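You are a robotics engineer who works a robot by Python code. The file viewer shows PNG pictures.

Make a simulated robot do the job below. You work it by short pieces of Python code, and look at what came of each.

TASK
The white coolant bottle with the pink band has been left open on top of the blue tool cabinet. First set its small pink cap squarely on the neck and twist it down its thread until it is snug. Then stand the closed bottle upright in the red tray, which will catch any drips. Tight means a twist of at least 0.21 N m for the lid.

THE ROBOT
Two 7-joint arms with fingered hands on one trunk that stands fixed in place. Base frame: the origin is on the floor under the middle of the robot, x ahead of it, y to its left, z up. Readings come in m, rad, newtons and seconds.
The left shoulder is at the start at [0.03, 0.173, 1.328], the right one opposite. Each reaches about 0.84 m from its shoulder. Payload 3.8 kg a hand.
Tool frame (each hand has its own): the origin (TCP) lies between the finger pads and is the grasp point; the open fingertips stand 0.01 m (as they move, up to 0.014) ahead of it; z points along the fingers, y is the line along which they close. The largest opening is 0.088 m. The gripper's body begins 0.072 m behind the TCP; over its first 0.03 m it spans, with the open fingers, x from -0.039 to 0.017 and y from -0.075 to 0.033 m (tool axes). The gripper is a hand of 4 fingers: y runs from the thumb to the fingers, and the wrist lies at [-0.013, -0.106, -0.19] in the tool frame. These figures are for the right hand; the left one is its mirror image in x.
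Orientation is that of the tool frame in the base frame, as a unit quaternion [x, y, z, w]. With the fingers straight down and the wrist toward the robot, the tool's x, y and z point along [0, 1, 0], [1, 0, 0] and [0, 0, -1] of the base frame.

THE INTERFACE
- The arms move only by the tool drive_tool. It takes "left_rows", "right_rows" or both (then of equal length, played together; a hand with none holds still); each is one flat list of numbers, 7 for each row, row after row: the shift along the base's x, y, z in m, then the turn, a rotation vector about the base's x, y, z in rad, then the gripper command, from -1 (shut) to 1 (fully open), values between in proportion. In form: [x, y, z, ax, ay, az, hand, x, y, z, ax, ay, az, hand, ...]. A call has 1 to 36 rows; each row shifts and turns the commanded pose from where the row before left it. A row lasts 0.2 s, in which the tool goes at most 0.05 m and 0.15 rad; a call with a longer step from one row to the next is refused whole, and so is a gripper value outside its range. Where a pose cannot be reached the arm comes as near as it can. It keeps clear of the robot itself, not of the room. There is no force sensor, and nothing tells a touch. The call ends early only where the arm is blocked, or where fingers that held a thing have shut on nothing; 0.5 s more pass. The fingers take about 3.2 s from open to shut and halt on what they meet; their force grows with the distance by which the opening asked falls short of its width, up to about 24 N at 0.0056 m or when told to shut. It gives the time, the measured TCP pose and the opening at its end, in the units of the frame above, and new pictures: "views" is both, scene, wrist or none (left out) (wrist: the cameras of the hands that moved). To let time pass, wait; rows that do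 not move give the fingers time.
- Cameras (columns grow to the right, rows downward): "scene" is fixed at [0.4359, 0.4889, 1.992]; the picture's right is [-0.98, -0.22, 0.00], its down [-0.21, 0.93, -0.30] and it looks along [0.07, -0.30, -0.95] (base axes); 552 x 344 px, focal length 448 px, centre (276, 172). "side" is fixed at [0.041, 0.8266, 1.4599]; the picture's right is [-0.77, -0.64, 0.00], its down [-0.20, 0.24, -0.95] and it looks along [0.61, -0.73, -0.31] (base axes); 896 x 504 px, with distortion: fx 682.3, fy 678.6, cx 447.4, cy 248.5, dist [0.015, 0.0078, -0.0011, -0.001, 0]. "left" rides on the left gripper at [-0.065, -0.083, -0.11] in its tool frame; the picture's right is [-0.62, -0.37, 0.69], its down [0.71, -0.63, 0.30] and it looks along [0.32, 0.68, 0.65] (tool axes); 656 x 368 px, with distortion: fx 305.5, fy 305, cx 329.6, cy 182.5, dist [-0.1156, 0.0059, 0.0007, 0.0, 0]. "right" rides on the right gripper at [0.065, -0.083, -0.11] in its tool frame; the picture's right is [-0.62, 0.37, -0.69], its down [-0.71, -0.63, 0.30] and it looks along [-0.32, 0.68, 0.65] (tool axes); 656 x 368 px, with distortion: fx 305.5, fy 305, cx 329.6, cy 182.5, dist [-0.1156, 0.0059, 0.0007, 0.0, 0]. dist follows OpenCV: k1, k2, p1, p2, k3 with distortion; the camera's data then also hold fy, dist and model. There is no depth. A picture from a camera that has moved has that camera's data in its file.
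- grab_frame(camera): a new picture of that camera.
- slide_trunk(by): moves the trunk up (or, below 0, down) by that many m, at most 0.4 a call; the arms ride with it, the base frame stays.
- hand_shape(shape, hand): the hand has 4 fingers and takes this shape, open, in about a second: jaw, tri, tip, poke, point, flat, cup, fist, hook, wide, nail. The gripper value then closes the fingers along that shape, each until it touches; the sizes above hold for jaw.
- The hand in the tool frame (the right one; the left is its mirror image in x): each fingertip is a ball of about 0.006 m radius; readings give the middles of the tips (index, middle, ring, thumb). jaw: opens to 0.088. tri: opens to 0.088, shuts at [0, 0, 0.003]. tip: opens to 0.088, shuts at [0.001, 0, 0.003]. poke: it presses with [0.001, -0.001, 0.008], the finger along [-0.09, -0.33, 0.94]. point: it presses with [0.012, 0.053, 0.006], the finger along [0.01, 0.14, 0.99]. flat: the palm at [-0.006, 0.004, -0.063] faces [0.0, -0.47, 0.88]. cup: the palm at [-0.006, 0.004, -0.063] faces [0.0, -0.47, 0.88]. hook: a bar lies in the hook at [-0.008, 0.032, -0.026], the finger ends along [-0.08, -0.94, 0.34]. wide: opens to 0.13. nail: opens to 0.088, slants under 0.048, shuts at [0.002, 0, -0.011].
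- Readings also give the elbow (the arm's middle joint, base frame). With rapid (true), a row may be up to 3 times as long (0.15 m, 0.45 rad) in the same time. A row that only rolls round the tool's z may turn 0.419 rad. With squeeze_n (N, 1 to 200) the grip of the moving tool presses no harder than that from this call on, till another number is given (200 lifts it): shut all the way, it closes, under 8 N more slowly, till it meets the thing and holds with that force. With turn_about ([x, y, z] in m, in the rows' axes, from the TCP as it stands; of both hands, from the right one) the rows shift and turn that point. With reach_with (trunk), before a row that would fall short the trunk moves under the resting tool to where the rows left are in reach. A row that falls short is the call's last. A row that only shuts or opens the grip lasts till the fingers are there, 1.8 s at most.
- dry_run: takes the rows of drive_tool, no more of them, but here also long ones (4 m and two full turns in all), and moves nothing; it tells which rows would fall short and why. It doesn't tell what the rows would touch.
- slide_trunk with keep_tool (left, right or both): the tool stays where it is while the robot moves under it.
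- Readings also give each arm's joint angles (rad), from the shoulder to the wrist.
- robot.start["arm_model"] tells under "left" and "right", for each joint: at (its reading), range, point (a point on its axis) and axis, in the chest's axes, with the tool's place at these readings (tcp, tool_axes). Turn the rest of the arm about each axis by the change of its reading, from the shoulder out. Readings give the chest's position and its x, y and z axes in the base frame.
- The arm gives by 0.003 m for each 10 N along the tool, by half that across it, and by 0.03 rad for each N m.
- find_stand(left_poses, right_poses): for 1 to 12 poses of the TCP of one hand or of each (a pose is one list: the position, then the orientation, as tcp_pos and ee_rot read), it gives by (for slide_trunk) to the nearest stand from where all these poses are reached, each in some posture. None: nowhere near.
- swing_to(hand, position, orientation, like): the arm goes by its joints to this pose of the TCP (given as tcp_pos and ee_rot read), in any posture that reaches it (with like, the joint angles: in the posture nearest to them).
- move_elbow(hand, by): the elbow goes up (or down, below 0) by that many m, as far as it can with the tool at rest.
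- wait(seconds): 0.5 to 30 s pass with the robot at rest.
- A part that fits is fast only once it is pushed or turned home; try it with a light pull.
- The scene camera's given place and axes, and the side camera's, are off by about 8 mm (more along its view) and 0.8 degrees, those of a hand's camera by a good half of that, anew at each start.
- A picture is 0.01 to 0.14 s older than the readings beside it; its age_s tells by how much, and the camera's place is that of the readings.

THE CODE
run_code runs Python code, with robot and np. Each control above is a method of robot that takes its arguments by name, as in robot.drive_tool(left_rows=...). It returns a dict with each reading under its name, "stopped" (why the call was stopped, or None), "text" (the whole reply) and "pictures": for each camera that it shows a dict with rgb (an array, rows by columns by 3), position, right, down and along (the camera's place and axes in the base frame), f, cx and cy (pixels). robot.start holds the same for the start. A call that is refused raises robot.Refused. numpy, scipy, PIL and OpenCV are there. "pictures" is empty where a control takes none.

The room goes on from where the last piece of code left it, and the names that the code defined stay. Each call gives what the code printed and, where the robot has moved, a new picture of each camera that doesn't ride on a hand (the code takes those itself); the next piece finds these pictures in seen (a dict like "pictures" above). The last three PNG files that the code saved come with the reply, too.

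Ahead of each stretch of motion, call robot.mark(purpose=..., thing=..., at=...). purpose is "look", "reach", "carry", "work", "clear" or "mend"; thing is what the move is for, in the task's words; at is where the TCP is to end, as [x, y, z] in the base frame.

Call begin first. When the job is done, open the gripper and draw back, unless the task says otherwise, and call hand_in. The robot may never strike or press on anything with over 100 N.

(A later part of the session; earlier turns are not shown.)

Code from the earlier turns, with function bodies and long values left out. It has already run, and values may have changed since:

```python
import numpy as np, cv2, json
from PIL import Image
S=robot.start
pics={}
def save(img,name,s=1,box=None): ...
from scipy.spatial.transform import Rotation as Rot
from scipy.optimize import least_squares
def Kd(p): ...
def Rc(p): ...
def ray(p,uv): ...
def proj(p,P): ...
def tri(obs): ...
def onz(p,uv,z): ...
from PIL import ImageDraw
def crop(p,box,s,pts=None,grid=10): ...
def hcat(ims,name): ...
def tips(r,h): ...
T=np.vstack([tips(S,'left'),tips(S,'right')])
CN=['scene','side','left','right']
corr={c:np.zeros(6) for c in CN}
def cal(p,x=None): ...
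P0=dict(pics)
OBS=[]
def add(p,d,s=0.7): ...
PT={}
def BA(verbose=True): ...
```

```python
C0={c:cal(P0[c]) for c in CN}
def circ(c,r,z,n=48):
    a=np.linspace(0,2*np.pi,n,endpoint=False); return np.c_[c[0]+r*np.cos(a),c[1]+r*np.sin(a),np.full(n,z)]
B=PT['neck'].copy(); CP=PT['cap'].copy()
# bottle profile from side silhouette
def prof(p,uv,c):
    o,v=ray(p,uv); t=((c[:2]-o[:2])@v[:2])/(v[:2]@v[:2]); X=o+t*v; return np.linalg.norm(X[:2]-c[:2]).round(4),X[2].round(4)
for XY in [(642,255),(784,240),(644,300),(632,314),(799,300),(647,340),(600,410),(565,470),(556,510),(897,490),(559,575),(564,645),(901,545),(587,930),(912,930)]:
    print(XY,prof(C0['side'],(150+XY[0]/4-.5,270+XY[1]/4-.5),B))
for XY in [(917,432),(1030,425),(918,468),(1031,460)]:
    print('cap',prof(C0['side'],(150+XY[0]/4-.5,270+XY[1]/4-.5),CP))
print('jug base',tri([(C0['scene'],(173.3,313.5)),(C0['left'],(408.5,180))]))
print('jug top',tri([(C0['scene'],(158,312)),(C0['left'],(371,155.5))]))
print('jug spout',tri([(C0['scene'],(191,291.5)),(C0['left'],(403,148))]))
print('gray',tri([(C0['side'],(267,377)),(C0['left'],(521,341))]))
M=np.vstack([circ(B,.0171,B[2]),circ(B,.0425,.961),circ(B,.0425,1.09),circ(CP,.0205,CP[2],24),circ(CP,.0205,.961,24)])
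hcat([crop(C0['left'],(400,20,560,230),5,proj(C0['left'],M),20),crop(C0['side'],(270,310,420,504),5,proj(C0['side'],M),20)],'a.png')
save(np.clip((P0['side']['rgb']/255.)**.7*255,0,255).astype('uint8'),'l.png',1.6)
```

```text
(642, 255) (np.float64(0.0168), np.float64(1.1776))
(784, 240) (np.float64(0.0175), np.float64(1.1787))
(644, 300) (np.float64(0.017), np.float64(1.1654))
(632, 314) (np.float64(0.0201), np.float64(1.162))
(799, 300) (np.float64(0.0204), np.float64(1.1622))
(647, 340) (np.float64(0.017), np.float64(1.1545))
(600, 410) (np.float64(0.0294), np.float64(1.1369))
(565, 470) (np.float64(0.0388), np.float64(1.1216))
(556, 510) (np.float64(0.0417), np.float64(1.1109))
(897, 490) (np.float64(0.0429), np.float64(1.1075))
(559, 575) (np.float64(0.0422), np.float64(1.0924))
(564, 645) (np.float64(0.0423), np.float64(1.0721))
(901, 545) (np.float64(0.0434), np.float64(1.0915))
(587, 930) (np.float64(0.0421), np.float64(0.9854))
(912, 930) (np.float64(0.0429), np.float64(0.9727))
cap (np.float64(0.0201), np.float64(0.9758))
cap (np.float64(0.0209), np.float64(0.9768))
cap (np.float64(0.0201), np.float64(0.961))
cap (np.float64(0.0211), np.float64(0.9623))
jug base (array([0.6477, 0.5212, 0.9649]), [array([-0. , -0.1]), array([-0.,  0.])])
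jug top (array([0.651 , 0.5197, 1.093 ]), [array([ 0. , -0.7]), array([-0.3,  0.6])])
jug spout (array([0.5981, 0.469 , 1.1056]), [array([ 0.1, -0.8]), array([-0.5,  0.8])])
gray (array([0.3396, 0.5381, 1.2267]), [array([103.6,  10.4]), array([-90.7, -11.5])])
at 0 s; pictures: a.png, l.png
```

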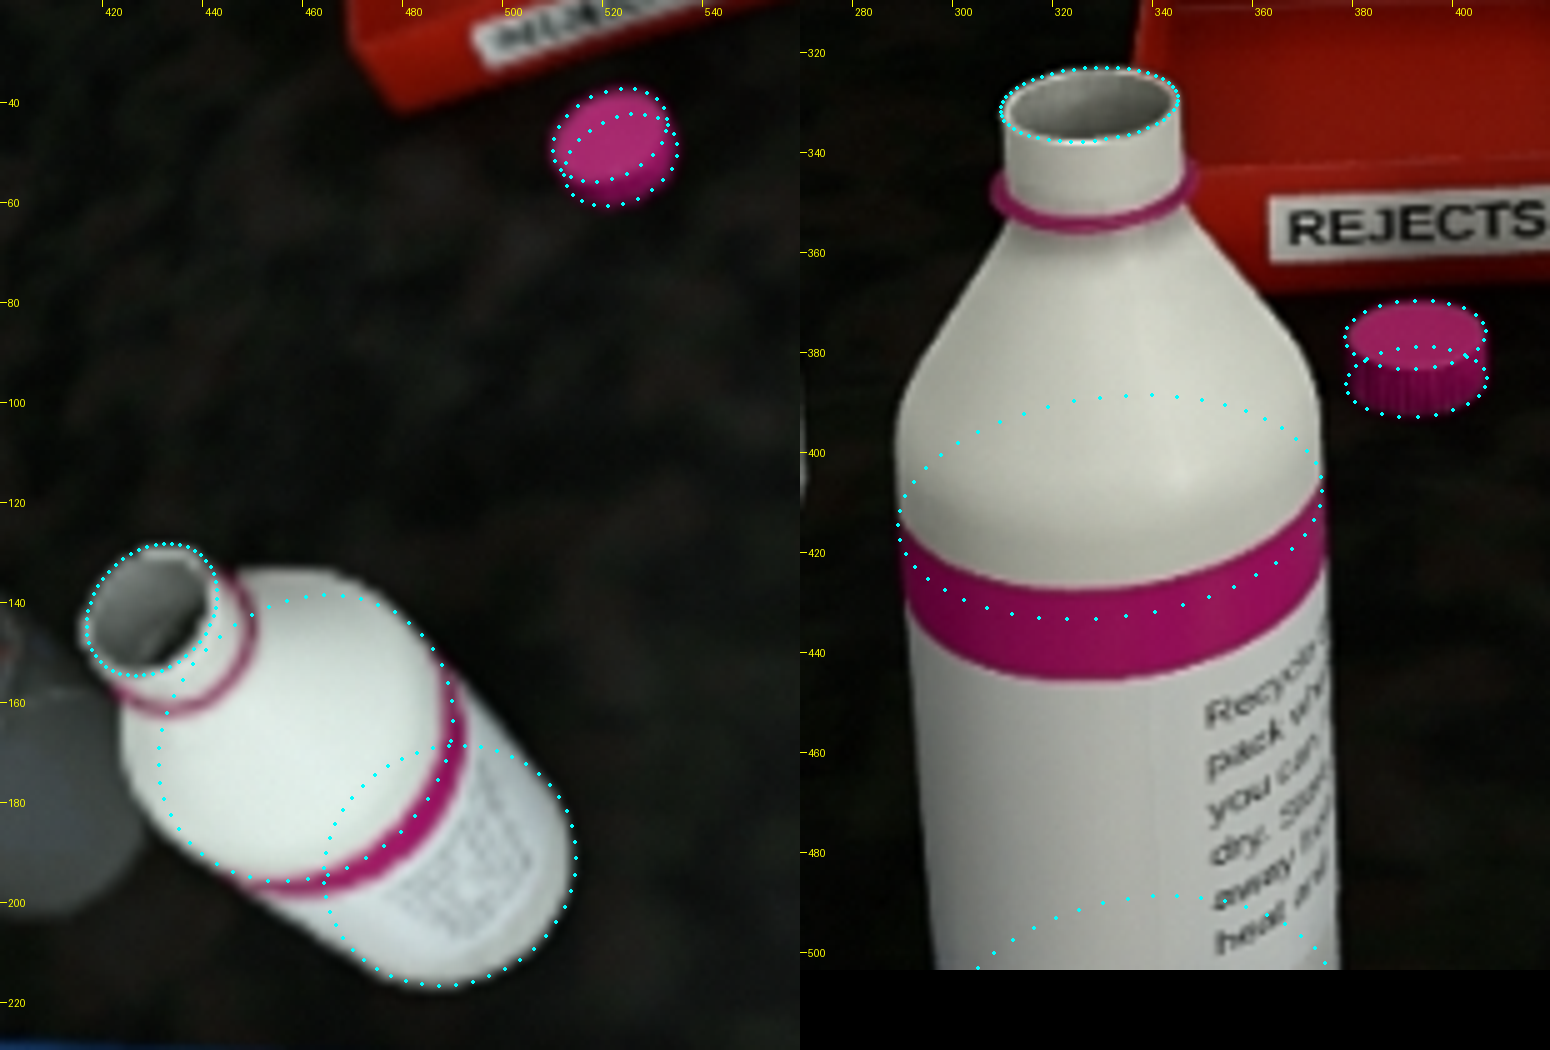

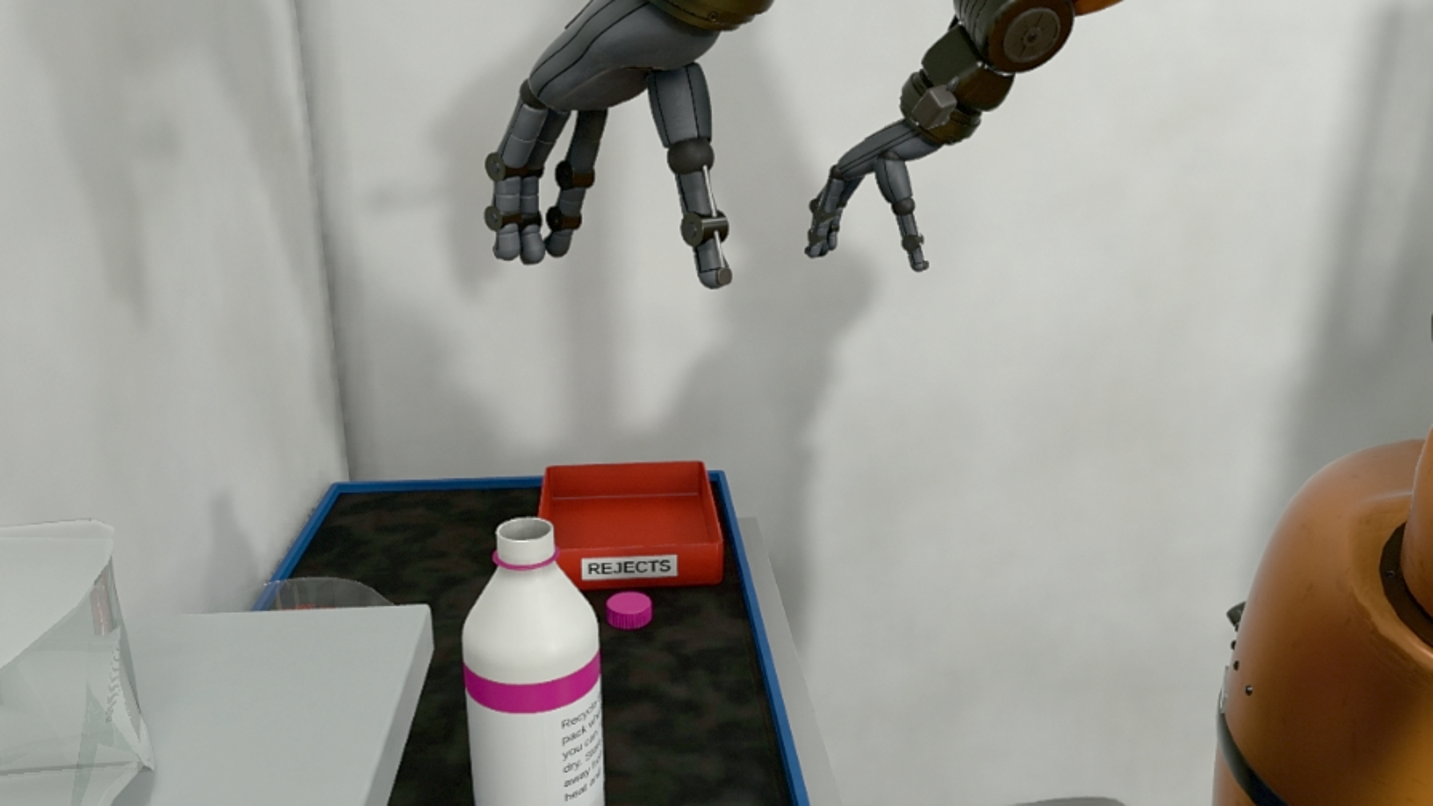

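```python
AM=S['arm_model']
def fk(h,q,chest=np.array([0,0,1.3275]),allp=False):
    m=AM[h]; R=np.eye(3); t=np.zeros(3); pts=[]
    for i in range(7):
        p=np.array(m['point'][i]); a=np.array(m['axis'][i]); a=a/np.linalg.norm(a)
        pts.append(R@p+t+chest)
        Ri=Rot.from_rotvec(a*(q[i]-m['at'][i])).as_matrix()
        t=t+R@(p-Ri@p); R=R@Ri
    P=R@np.array(m['tcp'])+t+chest; Q=R@np.array(m['tool_axes']).T
    return (P,Q,np.array(pts)) if allp else (P,Q)
def ik(h,P,Q,q0,chest=np.array([0,0,1.3275])):
    rg=np.array(AM[h]['range']); lo,hi=rg[:,0]+.03,rg[:,1]-.03
    q0=np.clip(q0,lo+1e-4,hi-1e-4)
    def f(q):
        p,r=fk(h,q,chest); return np.r_[p-P,.3*Rot.from_matrix(r@Q.T).as_rotvec(),.002*(q-q0)]
    s=least_squares(f,q0,bounds=(lo,hi),max_nfev=60); return s.x,np.linalg.norm(s.fun[:6])
def Rdown(psi):
    a=np.radians(psi); y=np.array([np.cos(a),np.sin(a),0]); z=np.array([0,0,-1.]); return np.c_[np.cross(y,z),y,z]
def Rside(phi,pitch=0):  # right hand, index up, z heading phi, pitched down
    a=np.radians(phi); b=np.radians(pitch); z=np.array([np.cos(a)*np.cos(b),np.sin(a)*np.cos(b),-np.sin(b)]); y=np.array([np.sin(a),-np.cos(a),0]); return np.c_[np.cross(y,z),y,z]
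for cz in (1.3275,1.25):
  ch=np.array([0,0,cz]); print('chest',cz)
  for rng in (range(30,181,15),range(15,-136,-15)):
    q=np.array(S['left_joint angles'])
    for psi in rng:
        q,e=ik('left',np.array([B[0],B[1],1.185]),Rdown(psi),q,ch); print(psi,q.round(2),round(e,4),fk('left',q,ch,True)[2][3].round(2))
  q=np.array(S['right_joint angles'])
  for P,phi in (([.5,.1,1.12],50),([B[0],B[1]+.01,1.075],75),([.74,.1,1.08],50)):
    q,e=ik('right',np.array(P),Rside(phi),q,ch); print('R',P,q.round(2),round(e,4),fk('right',q,ch,True)[2][[3,5]].round(2).tolist())
for z in (1.15,1.2,1.25,1.3):
    print(z,onz(C0['side'],(267,377),z),onz(C0['side'],(100,383),z),onz(C0['left'],(207,308),z),onz(C0['left'],(310,367),z),proj(C0['left'],onz(C0['side'],(267,377),z)))
```

```text
chest 1.3275
30 [-0.12  0.56 -0.76  1.79  0.54  0.11 -0.49] 0.0001 [0.23 0.26 1.57]
45 [-0.36  0.75 -1.08  1.78  0.65  0.17 -0.2 ] 0.0 [0.26 0.2  1.56]
60 [-0.49  0.98 -1.32  1.73  0.72  0.33  0.13] 0.0 [0.29 0.14 1.52]
75 [-0.51  1.19 -1.48  1.65  0.72  0.54  0.47] 0.0 [0.31 0.1  1.48]
90 [-0.49  1.33 -1.59  1.53  0.69  0.78  0.79] 0.0 [0.32 0.09 1.44]
105 [-0.42  1.41 -1.66  1.38  0.66  1.02  1.07] 0.0 [0.33 0.1  1.41]
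120 [-0.33  1.44 -1.7   1.21  0.65  1.27  1.33] 0.0 [0.34 0.12 1.4 ]
135 [-0.22  1.44 -1.72  1.    0.65  1.51  1.59] 0.0 [0.35 0.16 1.38]
150 [-0.08  1.43 -1.71  0.75  0.69  1.75  1.86] 0.0 [0.35 0.2  1.37]
165 [ 0.14  1.33 -1.29  0.37  0.44  1.98  2.28] 0.0011 [0.34 0.27 1.37]
180 [ 0.21  1.21 -0.69  0.43  0.03  1.98  2.63] 0.0163 [0.33 0.29 1.38]
15 [ 0.24  0.47 -0.35  1.75  0.39  0.15 -0.71] 0.0 [0.2  0.32 1.56]
0 [ 0.5   0.47 -0.08  1.68  0.43  0.29 -1.05] 0.0 [0.18 0.35 1.55]
-15 [ 0.63  0.52  0.05  1.57  0.44  0.49 -1.3 ] 0.0 [0.18 0.37 1.54]
-30 [ 0.69  0.58  0.11  1.44  0.4   0.71 -1.49] 0.0 [0.19 0.38 1.52]
-45 [ 0.72  0.66  0.14  1.27  0.33  0.94 -1.64] 0.0 [0.2  0.39 1.5 ]
-60 [ 0.71  0.76  0.17  1.08  0.26  1.19 -1.78] 0.0 [0.22 0.39 1.47]
-75 [ 0.68  0.88  0.18  0.85  0.18  1.44 -1.93] 0.0 [0.24 0.39 1.44]
-90 [ 0.63  1.04  0.17  0.54  0.11  1.72 -2.09] 0.0001 [0.27 0.38 1.4 ]
-105 [ 0.56  1.19  0.13  0.23  0.05  1.98 -2.29] 0.0091 [0.3  0.36 1.35]
-120 [ 0.52  1.14  0.05  0.36 -0.    1.98 -2.53] 0.0212 [0.3  0.35 1.37]
-135 [ 0.44  1.11 -0.12  0.44 -0.    1.98 -2.8 ] 0.0295 [0.3  0.34 1.39]
R [0.5, 0.1, 1.12] [-0.6   1.41 -0.19  1.99  0.33 -1.67  1.49] 0.0001 [[0.3, -0.01, 1.4], [0.3, 0.02, 1.11]]
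R [np.float64(0.5133587418949566), np.float64(0.44056655667399397), 1.075] [-0.8   2.03 -0.01  0.51  0.24 -0.76  1.16] 0.007 [[0.22, 0.07, 1.23], [0.36, 0.28, 1.07]]
R [0.74, 0.1, 1.08] [-0.27  1.76 -0.21  0.75  0.11 -0.85  1.37] 0.0 [[0.33, -0.07, 1.26], [0.54, 0.02, 1.07]]
chest 1.25
30 [-0.32  0.47 -0.95  1.72  0.22  0.31 -0.17] 0.0001 [0.2  0.25 1.52]
45 [-0.51  0.64 -1.21  1.71  0.28  0.35  0.12] 0.0 [0.22 0.19 1.51]
60 [-0.58  0.83 -1.38  1.66  0.34  0.47  0.39] 0.0 [0.25 0.15 1.49]
75 [-0.58  0.99 -1.49  1.58  0.38  0.65  0.66] 0.0 [0.28 0.12 1.45]
90 [-0.54  1.12 -1.56  1.46  0.39  0.87  0.91] 0.0 [0.3  0.11 1.42]
105 [-0.47  1.2  -1.61  1.3   0.4   1.1   1.15] 0.0 [0.31 0.12 1.4 ]
120 [-0.36  1.24 -1.63  1.12  0.42  1.35  1.38] 0.0 [0.33 0.14 1.38]
135 [-0.24  1.26 -1.63  0.9   0.45  1.61  1.61] 0.0 [0.34 0.17 1.36]
150 [-0.06  1.26 -1.61  0.59  0.52  1.89  1.88] 0.0001 [0.34 0.22 1.34]
165 [ 0.07  1.11 -0.92  0.5   0.03  1.98  2.3 ] 0.0138 [0.33 0.26 1.35]
180 [ 0.1   1.04 -0.75  0.58  0.    1.98  2.59] 0.0318 [0.32 0.27 1.36]
15 [ 0.1   0.35 -0.45  1.69  0.1   0.34 -0.4 ] 0.0001 [0.17 0.3  1.51]
0 [ 0.35  0.36 -0.2   1.61  0.29  0.47 -0.84] 0.0 [0.16 0.33 1.5 ]
-15 [ 0.5   0.4  -0.07  1.5   0.38  0.66 -1.16] 0.0 [0.17 0.34 1.49]
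-30 [ 0.58  0.47 -0.    1.36  0.39  0.88 -1.39] 0.0 [0.18 0.36 1.47]
-45 [ 0.61  0.57  0.05  1.19  0.36  1.11 -1.56] 0.0 [0.2  0.37 1.45]
-60 [ 0.62  0.68  0.08  0.98  0.31  1.35 -1.72] 0.0 [0.22 0.38 1.42]
-75 [ 0.6   0.82  0.1   0.72  0.25  1.61 -1.86] 0.0 [0.25 0.38 1.38]
-90 [ 0.55  1.06  0.09  0.24  0.2   1.98 -2.01] 0.0029 [0.29 0.36 1.32]
-105 [ 0.55  1.    0.21  0.39  0.01  1.98 -2.22] 0.0201 [0.28 0.36 1.34]
-120 [ 0.49  0.95  0.08  0.51 -0.    1.98 -2.48] 0.0353 [0.28 0.35 1.35]
-135 [ 0.39  0.93 -0.12  0.59 -0.    1.98 -2.77] 0.0456 [0.29 0.33 1.37]
R [0.5, 0.1, 1.12] [-0.78  1.2  -0.3   2.14  0.41 -1.54  1.56] 0.0001 [[0.26, -0.0, 1.4], [0.3, 0.02, 1.11]]
R [np.float64(0.5133587418949566), np.float64(0.44056655667399397), 1.075] [-0.93  1.78 -0.21  0.83  0.4  -0.79  1.28] 0.0001 [[0.22, 0.09, 1.24], [0.36, 0.28, 1.06]]
R [0.74, 0.1, 1.08] [-0.45  1.55 -0.41  1.04  0.23 -0.86  1.52] 0.0 [[0.33, -0.05, 1.27], [0.54, 0.02, 1.07]]
1.15 [0.5264 0.4946 1.15  ] [0.6336 0.5988 1.15  ] [0.6603 1.0198 1.15  ] [0.4087 0.7632 1.15  ] [[400.2755 180.2691]]
1.2 [0.448  0.5469 1.2   ] [0.5381 0.6346 1.2   ] [0.6035 0.9301 1.2   ] [0.3897 0.7121 1.2   ] [[380.6162 244.0214]]
1.25 [0.3696 0.5993 1.25  ] [0.4427 0.6704 1.25  ] [0.5467 0.8404 1.25  ] [0.3707 0.6609 1.25  ] [[350.5485 336.7736]]
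1.3 [0.2911 0.6516 1.3   ] [0.3472 0.7061 1.3   ] [0.4899 0.7507 1.3   ] [0.3517 0.6097 1.3   ] [[304.4003 466.5303]]
at 0 s; pictures: none, as the robot has not moved
```

```python
from scipy.interpolate import PchipInterpolator, CubicSpline
from scipy.spatial.transform import Slerp
def pose(r,h): return np.array(r[h+'_tcp_pos']),Rot.from_quat(r[h+'_ee_rot']).as_matrix()
CMD={h:[np.array(S[h+'_tcp_pos']),Rdown(0),1.] for h in('left','right')}
def ease(t): return .6*(3*t*t-2*t**3)+.4*t
def path(h,wps,n,start=None):
    # wps: (s,P,R,g), s in (0,1]
    st=CMD[h] if start is None else start
    s=[0]+[w[0] for w in wps]; P=np.array([st[0]]+[w[1] for w in wps],float)
    Rr=Rot.from_matrix([st[1]]+[w[2] for w in wps]); g=[st[2]]+[w[3] for w in wps]
    t=np.clip(ease(np.arange(1,n+1)/n),0,1)
    return list(zip(PchipInterpolator(s,P)(t),Slerp(s,Rr)(t).as_matrix(),np.interp(t,s,g)))
def rows(h,pl,start=None):
    p,R,_=CMD[h] if start is None else start; o=[]
    for P,Q,g in pl:
        o+=list(P-p)+list(Rot.from_matrix(Q@R.T).as_rotvec())+[float(g)]; p,R=P,Q
    return [float(x) for x in o]
def mx(r):
    a=np.array(r).reshape(-1,7); return np.linalg.norm(a[:,:3],axis=1).max().round(3),np.linalg.norm(a[:,3:6],axis=1).max().round(3)
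def PQ(P,R): return [float(x) for x in list(P)+list(Rot.from_matrix(R).as_quat())]
RB=Rside(75,8); GB=np.array([B[0],B[1],1.085])+RB[:,2]*.005
TC=(PT['tFL']+PT['tFR']+PT['tNL']+PT['tNR'])/4; print(TC)
print(robot.find_stand(left_poses=[PQ([CP[0],CP[1],.974],Rdown(45))]+[PQ([B[0],B[1],1.185],Rdown(a)) for a in(135,30,-75)],
  right_poses=[PQ(GB,RB),PQ([TC[0],TC[1],1.09],Rside(48,8))])['text'])
pl=path('left',[(.45,[.57,.30,1.31],Rdown(22),.8),(.8,[CP[0]-.005,CP[1]+.005,1.13],Rdown(43),.5),(1,[CP[0],CP[1],1.02],Rdown(45),.4)],20)
pr=path('right',[(.5,[.49,.17,1.14],Slerp([0,1],Rot.from_matrix([Rdown(0),RB]))(.58).as_matrix(),1),(.9,GB-RB[:,2]*.115,RB,1),(1,GB-RB[:,2]*.08,RB,1)],20)
pl2=path('left',[(1,[CP[0],CP[1],.974],Rdown(45),.4)],5,pl[-1]); pr2=path('right',[(1,GB,RB,1)],5,pr[-1])
a,b=rows('left',pl+pl2),rows('right',pr+pr2); print(mx(a),mx(b))
d=robot.dry_run(left_rows=a,right_rows=b); print(d)
def skel(h,q,ch):
    P,Q,pts=fk(h,q,ch,True); sg=1 if h=='right' else -1
    segs=[(pts[1],pts[3],.065),(pts[3],pts[5],.06),(pts[5],P+Q@[-.013*sg,-.04,-.1],.055),(P+Q@[-.013*sg,-.04,-.1],P+Q@[-.01*sg,.05,-.02],.035),(P+Q@[0,-.05,0],P+Q@[0,.05,0],.03),(P+Q@[.065*sg,-.083,-.11],P+Q@[0,-.05,-.11],.025)]
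    return np.array([np.r_[a+(b-a)*t,r] for a,b,r in segs for t in np.linspace(0,1,8)])
def check(pl,pr,r0,ch=None,every=2):
    ch=np.array([0,0,r0['chest position'][2]]) if ch is None else ch
    ql,qr=np.array(r0['left_joint angles']),np.array(r0['right_joint angles'])
    for i,(l,r) in enumerate(zip(pl,pr)):
        ql,el=ik('left',l[0],l[1],ql,ch); qr,er=ik('right',r[0],r[1],qr,ch)
        A,Bk=skel('left',ql,ch),skel('right',qr,ch)
        D=np.linalg.norm(A[:,None,:3]-Bk[None,:,:3],axis=2)-A[:,None,3]-Bk[None,:,3]
        k=np.unravel_index(D.argmin(),D.shape)
        if i%every==0 or i==len(pl)-1: print(i,l[0].round(3),r[0].round(3),'gap',D.min().round(3),(int(k[0]//8),int(k[1]//8)),round(el,3),round(er,3),qr.round(2))
check(pl+pl2,pr+pr2,S)
```

```text
[0.7758 0.078  1.0061]
by: None
(np.float64(0.046), np.float64(0.068)) (np.float64(0.026), np.float64(0.109))
{'stopped': None, 'text': 'every row is in reach\nleft fingertips at the last pose, as now bent (base frame): [[0.699, 0.225, 0.972], [0.69, 0.235, 0.971], [0.68, 0.245, 0.974], [0.625, 0.158, 0.973]]\nright fingertips at the last pose, as now bent (base frame): [[0.562, 0.426, 1.089], [0.563, 0.425, 1.075], [0.562, 0.42, 1.061], [0.466, 0.45, 1.084]]', 'every row is in reach': '', 'left fingertips at the last pose, as now bent (base frame)': [[0.699, 0.225, 0.972], [0.69, 0.235, 0.971], [0.68, 0.245, 0.974], [0.625, 0.158, 0.973]], 'right fingertips at the last pose, as now bent (base frame)': [[0.562, 0.426, 1.089], [0.563, 0.425, 1.075], [0.562, 0.42, 1.061], [0.466, 0.45, 1.084]], 'pictures': {}}
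0 [0.377 0.477 1.375] [0.511 0.061 1.286] gap 0.207 (0, 0) 0.0 0.0 [-0.93  0.65 -0.46  1.74 -0.7   0.49  1.08]
2 [0.417 0.443 1.371] [0.506 0.072 1.256] gap 0.204 (0, 0) 0.0 0.0 [-0.97  0.69 -0.54  1.83 -0.7   0.29  1.21]
4 [0.467 0.399 1.36 ] [0.501 0.091 1.219] gap 0.187 (5, 5) 0.0 0.0 [-1.05  0.8  -0.67  1.93 -0.63 -0.02  1.33]
6 [0.519 0.352 1.341] [0.496 0.118 1.182] gap 0.155 (0, 0) 0.0 0.0 [-1.08  0.95 -0.73  1.99 -0.45 -0.33  1.38]
8 [0.565 0.305 1.313] [0.491 0.152 1.151] gap 0.106 (0, 0) 0.0 0.0 [-1.06  1.09 -0.68  2.   -0.27 -0.61  1.43]
10 [0.607 0.258 1.266] [0.489 0.191 1.131] gap 0.055 (0, 0) 0.0 0.0 [-1.02  1.22 -0.6   1.95 -0.11 -0.82  1.48]
12 [0.641 0.217 1.194] [0.487 0.241 1.117] gap -0.001 (0, 0) 0.0 0.0 [-1.01  1.36 -0.51  1.83  0.05 -0.95  1.52]
14 [0.656 0.199 1.127] [0.486 0.289 1.107] gap -0.036 (0, 0) 0.0 0.0 [-1.    1.49 -0.42  1.66  0.18 -1.03  1.54]
16 [0.659 0.196 1.074] [0.485 0.327 1.1  ] gap -0.052 (0, 0) 0.0 0.0 [-0.99  1.6  -0.36  1.48  0.28 -1.07  1.55]
18 [0.661 0.195 1.034] [0.491 0.351 1.096] gap -0.06 (0, 0) 0.0 0.0 [-0.99  1.65 -0.35  1.35  0.31 -1.    1.51]
20 [0.661 0.195 1.013] [0.497 0.37  1.094] gap -0.063 (0, 0) 0.0 0.0 [-0.99  1.69 -0.35  1.24  0.34 -0.93  1.47]
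22 [0.661 0.195 0.991] [0.507 0.407 1.088] gap -0.055 (0, 0) 0.0 0.0 [-0.97  1.8  -0.34  0.98  0.42 -0.79  1.37]
24 [0.661 0.195 0.974] [0.515 0.435 1.084] gap -0.032 (0, 0) 0.0 0.0 [-0.94  1.92 -0.33  0.69  0.52 -0.66  1.23]
at 0 s; pictures: scene, side
```

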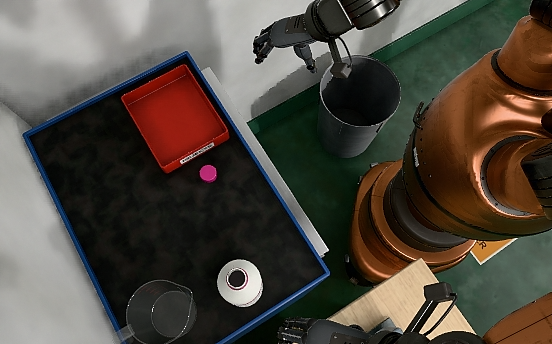

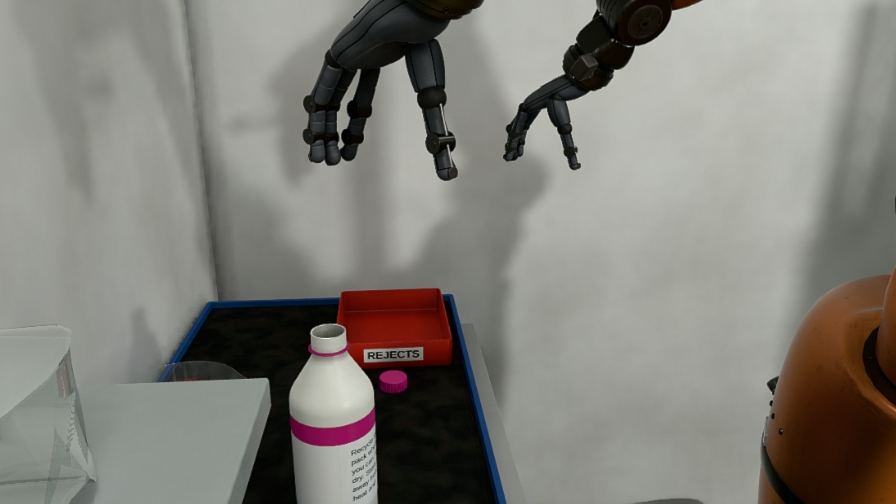

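```python
for nm,kw in [('Lcap',dict(left_poses=[PQ([CP[0],CP[1],.974],Rdown(45))])),('Ltw',dict(left_poses=[PQ([B[0],B[1],1.185],Rdown(a)) for a in(135,30,-75)])),
   ('Rb',dict(right_poses=[PQ(GB,RB)])),('Rt',dict(right_poses=[PQ([TC[0],TC[1],1.09],Rside(48,8))])),
   ('Rcap',dict(right_poses=[PQ([CP[0],CP[1],.974],Rdown(35))]))]:
    print(nm,robot.find_stand(**kw)['text'])
def null(h,P,Q,ch):
    out=[]
    for j3 in np.arange(-2.4,2.5,.4):
        rg=np.array(AM[h]['range']); lo,hi=rg[:,0]+.03,rg[:,1]-.03
        best=None
        for j5 in(-1.5,0,1.5):
            q0=np.array([0,1.2,j3,1,j5,-.5,1 if h=='right' else -1])
            def f(q):
                p,r=fk(h,q,ch); return np.r_[p-P,.3*Rot.from_matrix(r@Q.T).as_rotvec(),(q[2]-j3)]
            s=least_squares(f,q0,bounds=(lo,hi),max_nfev=40)
            if s.cost<1e-7: print(s.x.round(2),fk(h,s.x,ch,True)[2][3].round(3)); break
for cz in(1.3275,1.25):
    print(cz); null('right',GB,RB,np.array([0,0,cz]))
print('left at cap'); null('left',np.array([CP[0],CP[1],.974]),Rdown(45),np.array([0,0,1.3275]))
```

```text
Lcap by: -0.1
Ltw by: None
Rb by: -0.2
Rt by: -0.2
Rcap by: None
1.3275
[-1.1   2.02 -0.8   0.69  0.83 -0.53  1.5 ] [0.179 0.106 1.258]
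[-0.97  1.93 -0.4   0.69  0.57 -0.64  1.27] [0.206 0.093 1.272]
[-0.81  1.9   0.    0.69  0.31 -0.71  1.03] [0.233 0.073 1.272]
[-0.65  1.93  0.4   0.69  0.04 -0.74  0.78] [0.254 0.05  1.257]
[-0.51  2.02  0.8   0.69 -0.22 -0.73  0.53] [0.263 0.031 1.231]
1.25
[-1.34  1.99 -1.2   0.96  0.69 -0.37  2.1 ] [0.127 0.133 1.21 ]
[-1.22  1.81 -0.8   0.96  0.65 -0.52  1.68] [0.159 0.124 1.252]
[-1.04  1.69 -0.4   0.96  0.52 -0.65  1.33] [0.2   0.101 1.275]
[-0.84  1.65 -0.    0.96  0.35 -0.74  1.01] [0.242 0.07  1.275]
[-0.64  1.69  0.4   0.96  0.16 -0.8   0.7 ] [0.275 0.038 1.253]
[-0.46  1.81  0.8   0.96 -0.04 -0.81  0.39] [0.294 0.011 1.211]
[-0.34  1.99  1.2   0.96 -0.24 -0.78  0.06] [ 0.292 -0.005  1.16 ]
left at cap
[-0.5   1.93 -1.6   1.04 -1.85 -0.64 -2.66] [0.312 0.028 1.261]
[-0.46  1.71 -1.2   1.05 -2.48 -0.44 -2.4 ] [0.329 0.048 1.311]
[-0.17  1.41 -0.4   1.05  2.13 -0.53 -1.41] [0.351 0.141 1.36 ]
[ 0.03  1.37  0.    1.04  1.68 -0.73 -1.29] [0.353 0.191 1.353]
[ 0.22  1.41  0.4   1.04  1.33 -0.94 -1.31] [0.348 0.234 1.326]
[ 0.4   1.53  0.8   1.04  1.01 -1.15 -1.41] [0.338 0.264 1.283]
[ 0.51  1.71  1.2   1.04  0.67 -1.32 -1.57] [0.322 0.273 1.23 ]
[ 0.55  1.93  1.6   1.04  0.31 -1.44 -1.79] [0.306 0.255 1.178]
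at 0 s; pictures: scene, side
```

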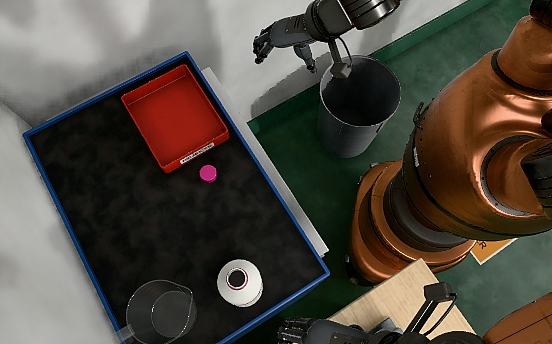

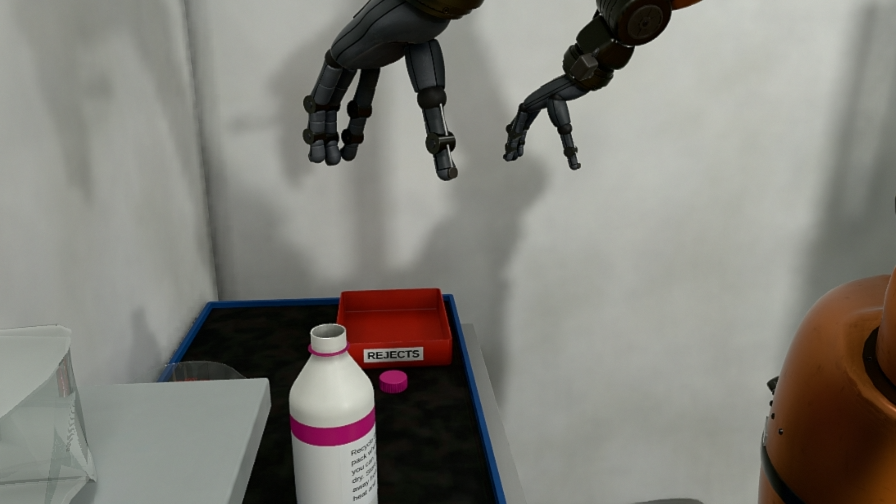

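```python
def seq(dz,p0,p1):
    up=np.array([0,0,dz]); N=np.array([B[0],B[1],1.19]); C=np.array([CP[0],CP[1],.974])
    SB=np.array([.55,-.10,1.15]); RS=Rside(45,20)
    L=[([.57,.30,1.28-dz*.7],Rdown(22)),(C+[0,0,.12],Rdown(45)),(C,Rdown(45)),(C+[-.01,.02,.18],Rdown(55)),(N+[.04,-.07,.05],Rdown(80)),(N+[0,0,.03],Rdown(p0)),(N,Rdown(p0))]
    Rr=[([.53,-.06,1.19-dz*.3],Rside(50,35)),(SB,RS),(SB,RS),(SB,RS),([.5,.15,1.12],Rside(63,12)),(GB-RB[:,2]*.09,RB),(GB,RB)]
    for a in np.linspace(p0,p1,7)[1:]: L.append((N,Rdown(a))); Rr.append((GB,RB))
    L+=[(N+[0,0,.08],Rdown(p1)),(N+[-.05,.05,.15],Rdown(-20))]+[(N+[-.05,.05,.15],Rdown(-20))]*3
    Rr+=[(GB,RB),(GB+[0,0,.05],RB),([.66,.27,1.16],Rside(62,8)),([TC[0]-.02,TC[1],1.16],Rside(48,8)),([TC[0]-.02,TC[1],1.088],Rside(48,8))]
    return [(np.array(p)+up,R,1) for p,R in L],[(np.array(p)+up,R,1) for p,R in Rr]
for dz,p0,p1 in[(0,135,-75),(0.05,135,-75),(.1,135,-75),(.05,110,-60),(0,155,-100)]:
    L,Rr=seq(dz,p0,p1)
    try: print(dz,p0,p1,robot.dry_run(left_rows=rows('left',L),right_rows=rows('right',Rr))['text'].split('left fingertips')[0])
    except robot.Refused as e: print(e)
# does the dry run see arm against arm?
print(robot.dry_run(left_rows=[.07,-.21,-.04,0,0,0,1],right_rows=[-.07,.21,.04,0,0,0,1])['text'])
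```

```text
0 135 -75 every row is in reach

0.05 135 -75 every row is in reach

0.1 135 -75 left hand would fall short: row 14 (row 14: the arm is stretched; short by 0.031 m and 0.0 rad; another posture of the arm reaches the last pose; with reach_with the robot looks for a place from which the rows are in reach)

0.05 110 -60 every row is in reach

0 155 -100 left hand would fall short: row 14, 15 (row 14: joint 6 at its end (1 is at the shoulder); short by 0.07 m and 0.035 rad; another posture of the arm reaches the last pose; with reach_with the robot looks for a place from which the rows are in reach)

left hand would fall short: row 1 (row 1: the arm would meet the other arm; short by 0.046 m and 0.0 rad; another posture of the arm reaches the last pose; with reach_with the robot looks for a place from which the rows are in reach)
right hand would fall short: row 1 (row 1: the arm would meet the other arm; short by 0.034 m and 0.0 rad; another posture of the arm reaches the last pose; with reach_with the robot looks for a place from which the rows are in reach)
left fingertips at the last pose, as now bent (base frame): [[0.482, 0.274, 1.333], [0.483, 0.288, 1.332], [0.483, 0.302, 1.335], [0.383, 0.279, 1.334]]
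right fingertips at the last pose, as now bent (base frame): [[0.491, 0.273, 1.333], [0.492, 0.259, 1.332], [0.492, 0.245, 1.335], [0.392, 0.268, 1.334]]
at 0 s; pictures: scene, side
```

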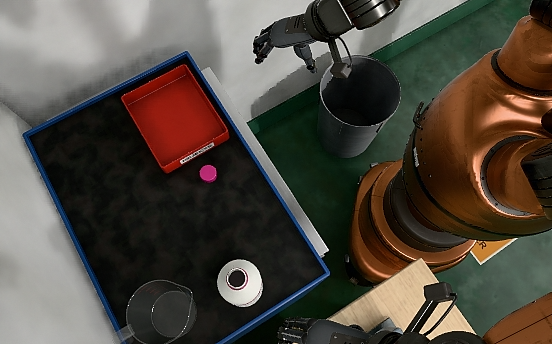

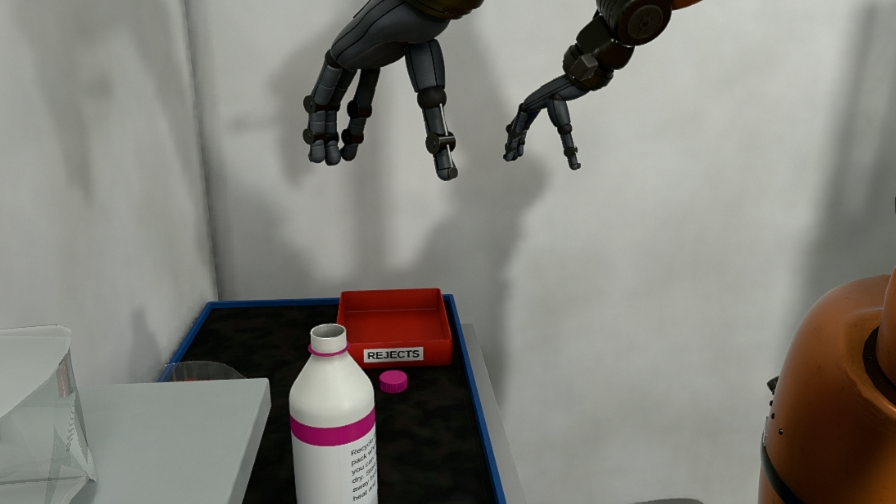

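```python
SB=np.array([.53,-.08,1.15]); RS=Rside(50,20)
pl=path('left',[(.45,[.57,.30,1.31],Rdown(22),.8),(.8,[CP[0]-.005,CP[1]+.005,1.13],Rdown(43),.45),(1,[CP[0],CP[1],1.005],Rdown(45),.35)],20)
pr=path('right',[(.7,SB,RS,1),(1,SB,RS,1)],20)
a,b=rows('left',pl),rows('right',pr); print(mx(a),mx(b))
check(pl,pr,S)
d=robot.dry_run(left_rows=a,right_rows=b)['text']; print(d)
LOG=[]
def show(r):
    print('t',r['time'],'stopped',r['stopped'],'chest',r['chest position'])
    for h in('left','right'):
        P,R=pose(r,h); print(h,P,'err mm',((P-CMD[h][0])*1000).round(1),'rot',Rot.from_matrix(R@CMD[h][1].T).as_rotvec().round(4),'gap',r[h+'_finger_gap'],'q',r[h+'_joint angles'],'elbow',r[h+'_elbow']); print('   tips',r[h+'_fingertips'])
def go(pl=None,pr=None,quiet=False,**kw):
    global last
    a={}
    if pl is not None: a['left_rows']=rows('left',pl)
    if pr is not None: a['right_rows']=rows('right',pr)
    r=robot.drive_tool(**a,**kw)
    if pl is not None: CMD['left']=list(pl[-1])
    if pr is not None: CMD['right']=list(pr[-1])
    last=r; LOG.append(r)
    if r['stopped']: print(r['text'])
    if not quiet: show(r)
    return r
def grab(cs=CN):
    o={}
    for c in cs:
        p=robot.grab_frame(camera=c)['pictures'][c]; p['name']=c; o[c]=p
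    return o
assert d.startswith('every row')
robot.mark(purpose='reach',thing='small pink cap',at=[float(CP[0]),float(CP[1]),.975])
r=robot.hand_shape(shape='tri',hand='left'); r=robot.hand_shape(shape='wide',hand='right'); show(r)
r=go(pl,pr); print(r['text'][:300])
P1=grab(); R1=r
save(P1['left']['rgb'],'l.png',2); save(P1['right']['rgb'],'r.png',2)
```

```text
(np.float64(0.045), np.float64(0.068)) (np.float64(0.022), np.float64(0.128))
0 [0.377 0.477 1.375] [0.513 0.049 1.287] gap 0.209 (0, 0) 0.0 0.0 [-0.93  0.64 -0.49  1.75 -0.71  0.48  1.09]
2 [0.417 0.443 1.371] [0.516 0.026 1.263] gap 0.207 (0, 0) 0.0 0.0 [-0.99  0.65 -0.65  1.9  -0.75  0.23  1.25]
4 [0.467 0.399 1.36 ] [ 0.52  -0.002  1.233] gap 0.199 (0, 0) 0.0 0.0 [-1.06  0.74 -0.88  2.05 -0.64 -0.14  1.32]
6 [0.519 0.352 1.341] [ 0.524 -0.032  1.202] gap 0.194 (0, 0) 0.0 0.0 [-0.98  0.84 -0.94  2.17 -0.46 -0.5   1.34]
8 [0.565 0.305 1.313] [ 0.527 -0.057  1.175] gap 0.197 (0, 0) 0.0 0.0 [-0.83  0.93 -0.89  2.24 -0.33 -0.84  1.39]
10 [0.607 0.258 1.267] [ 0.529 -0.074  1.157] gap 0.184 (0, 0) 0.0 0.0 [-0.67  1.01 -0.79  2.27 -0.22 -1.12  1.48]
12 [0.641 0.217 1.196] [ 0.53 -0.08  1.15] gap 0.153 (0, 0) 0.0 0.0 [-0.56  1.08 -0.68  2.27 -0.1  -1.33  1.59]
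14 [0.656 0.199 1.126] [ 0.53 -0.08  1.15] gap 0.125 (0, 0) 0.0 0.0 [-0.55  1.08 -0.67  2.27 -0.09 -1.34  1.6 ]
16 [0.659 0.196 1.068] [ 0.53 -0.08  1.15] gap 0.121 (0, 0) 0.0 0.0 [-0.55  1.08 -0.67  2.27 -0.09 -1.34  1.6 ]
18 [0.661 0.195 1.021] [ 0.53 -0.08  1.15] gap 0.115 (1, 4) 0.0 0.0 [-0.55  1.08 -0.67  2.27 -0.09 -1.34  1.6 ]
19 [0.661 0.195 1.005] [ 0.53 -0.08  1.15] gap 0.11 (1, 4) 0.0 0.0 [-0.55  1.08 -0.67  2.27 -0.09 -1.34  1.6 ]
every row is in reach
left fingertips at the last pose, as now bent (base frame): [[0.699, 0.225, 1.003], [0.69, 0.235, 1.002], [0.68, 0.245, 1.005], [0.625, 0.158, 1.004]]
right fingertips at the last pose, as now bent (base frame): [[0.569, -0.108, 1.154], [0.567, -0.111, 1.14], [0.563, -0.117, 1.128], [0.492, -0.046, 1.149]]
t 1.8 stopped None chest [-0.0002, 0.001, 1.3271]
left [0.3633 0.4895 1.3753] err mm [-0.1  0.1  0. ] rot [-0.0014  0.0014  0.    ] gap 0.086 q [0.682, -0.044, -0.098, 1.693, 0.311, 0.826, -1.031] elbow [0.0416, 0.3, 1.629]
   tips [[-0.0072, 0.0487, 0.0024], [0.0073, 0.0492, 0.0026], [0.0208, -0.0061, -0.0464], [0.0001, -0.0504, 0.0003]]
right [0.5121 0.0573 1.2959] err mm [0.  0.2 0. ] rot [0. 0. 0.] gap 0.1282 q [-0.929, 0.644, -0.449, 1.702, -0.693, 0.557, 1.04] elbow [0.1732, -0.1005, 1.6082]
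   tips [[0.0049, 0.0705, -0.012], [-0.009, 0.0697, -0.0116], [-0.023, 0.0703, -0.0128], [0.0001, -0.0699, -0.0119]]
t 6.4 stopped None chest [-0.0002, 0.0009, 1.327]
left [0.6613 0.1933 1.0043] err mm [ 0.7 -1.3 -0.7] rot [ 0.0018 -0.0008 -0.0031] gap 0.0597 q [-0.15, 1.314, -0.302, 1.11, -1.122, 0.585, 1.754] elbow [0.3496, 0.1542, 1.3843]
   tips [[-0.0069, 0.0356, 0.0028], [0.0072, 0.0352, 0.0032], [0.0214, -0.0063, -0.0472], [-0.0002, -0.036, 0.0031]]
right [ 0.5295 -0.0786  1.149 ] err mm [-0.5  1.4 -1. ] rot [-0.0038  0.0005 -0.0003] gap 0.1294 q [-0.609, 1.121, -0.721, 2.272, -0.075, -1.344, 1.655] elbow [0.2892, -0.0714, 1.4903]
   tips [[0.0047, 0.0709, -0.0132], [-0.0086, 0.071, -0.0108], [-0.0232, 0.0707, -0.0138], [0.0006, -0.0701, -0.0135]]
time: 6.4
left_tcp_pos: [0.6613, 0.1933, 1.0043]
left_ee_rot: [0.384, 0.923, 0.001, 0.0]
left_finger_gap: 0.0597
left_shape: tri
left_fingertips: [[-0.0069, 0.0356, 0.0028], [0.0072, 0.0352, 0.0032], [0.0214, -0.0063, -0.0472], [-0.0002, -0.036, 0.0031]]
left_joint angles: [-0.15, 1.314, -0.302, 1.1
at 6 s; pictures: scene, side, l.png, r.png
```

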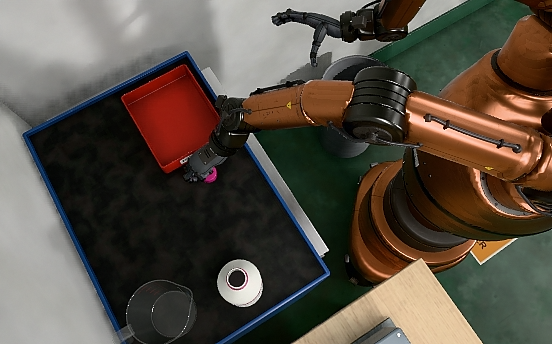

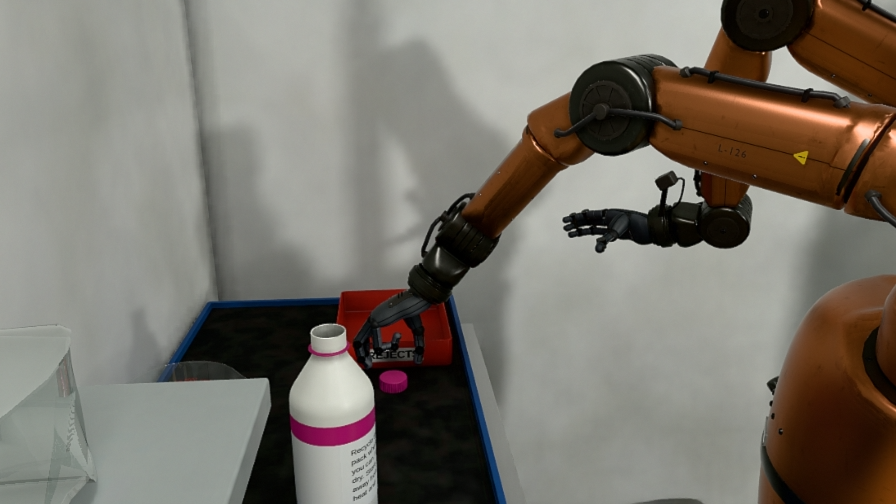

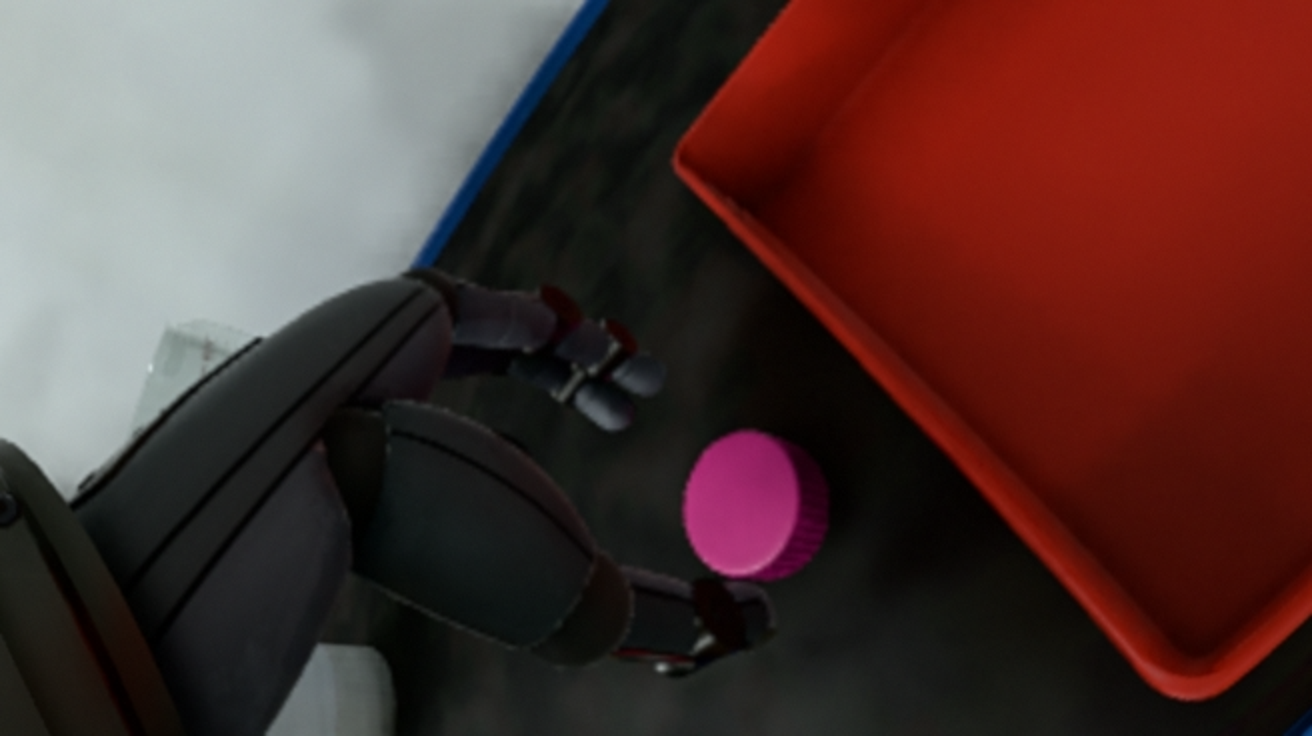

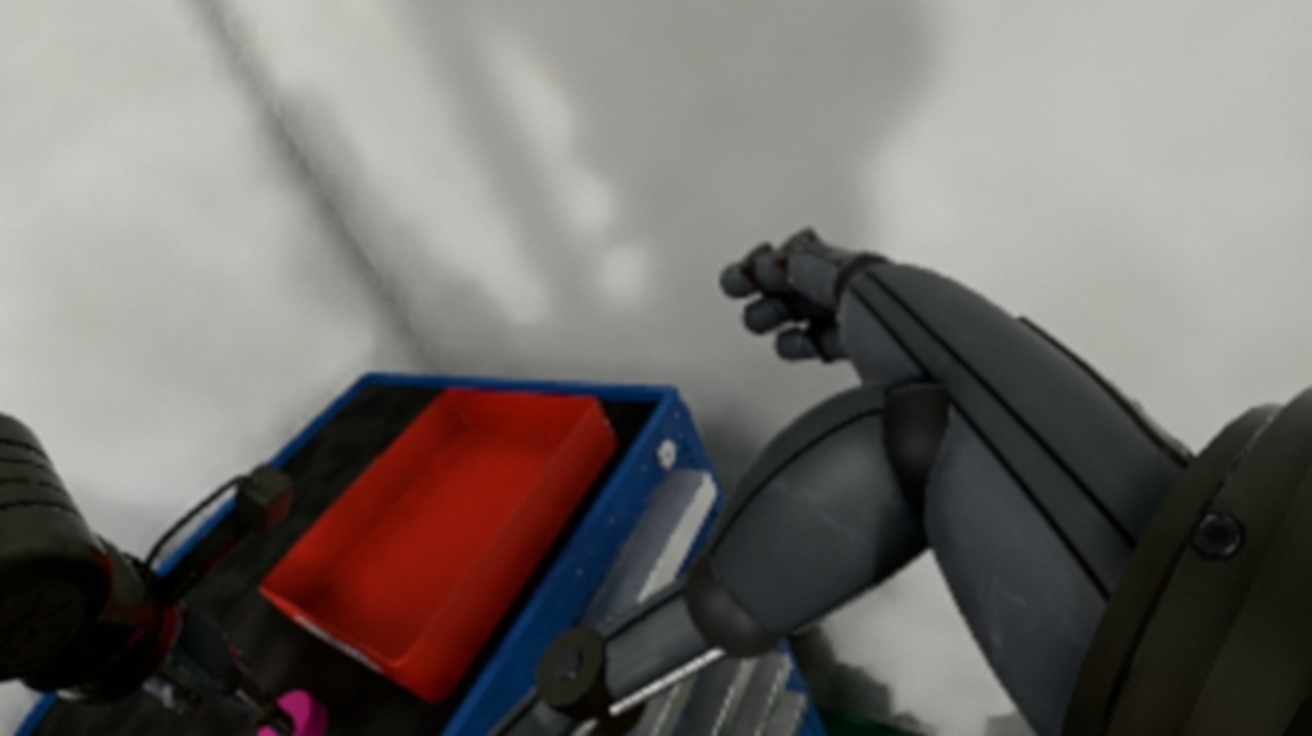

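```python
T1=np.vstack([tips(R1,'left'),tips(R1,'right')])
M=np.vstack([circ(CP,.0205,CP[2],24),circ(CP,.0205,.961,24),CP,T1])
def br(p,g=.6):
    q=dict(p); q['rgb']=np.clip((p['rgb']/255.)**g*255,0,255).astype('uint8'); return q
crop(br(P1['left']),(270,150,440,350),6,proj(cal(P1['left']),M[:-4]),20).save('a.png')
hcat([crop(br(P1['side']),(340,300,440,400),8,proj(cal(P1['side']),M),20),crop(br(P1['side']),(550,190,640,270),8,proj(cal(P1['side']),M),20)],'l.png')
crop(br(P1['scene']),(170,0,340,200),6,proj(cal(P1['scene']),T1),20).save('r.png')
print(proj(cal(P1['left']),[CP,PT['tNL'],PT['tNR']]),proj(cal(P1['right']),[CP,PT['cFL'],PT['cFR']]))
```

```text
[[367.103  251.1189]
 [334.5625  77.182 ]
 [594.3764 359.3534]] [[140.3356 361.3566]
 [181.9544 187.0478]
 [336.264  194.5254]]
at 6 s; pictures: a.png, l.png, r.png
```

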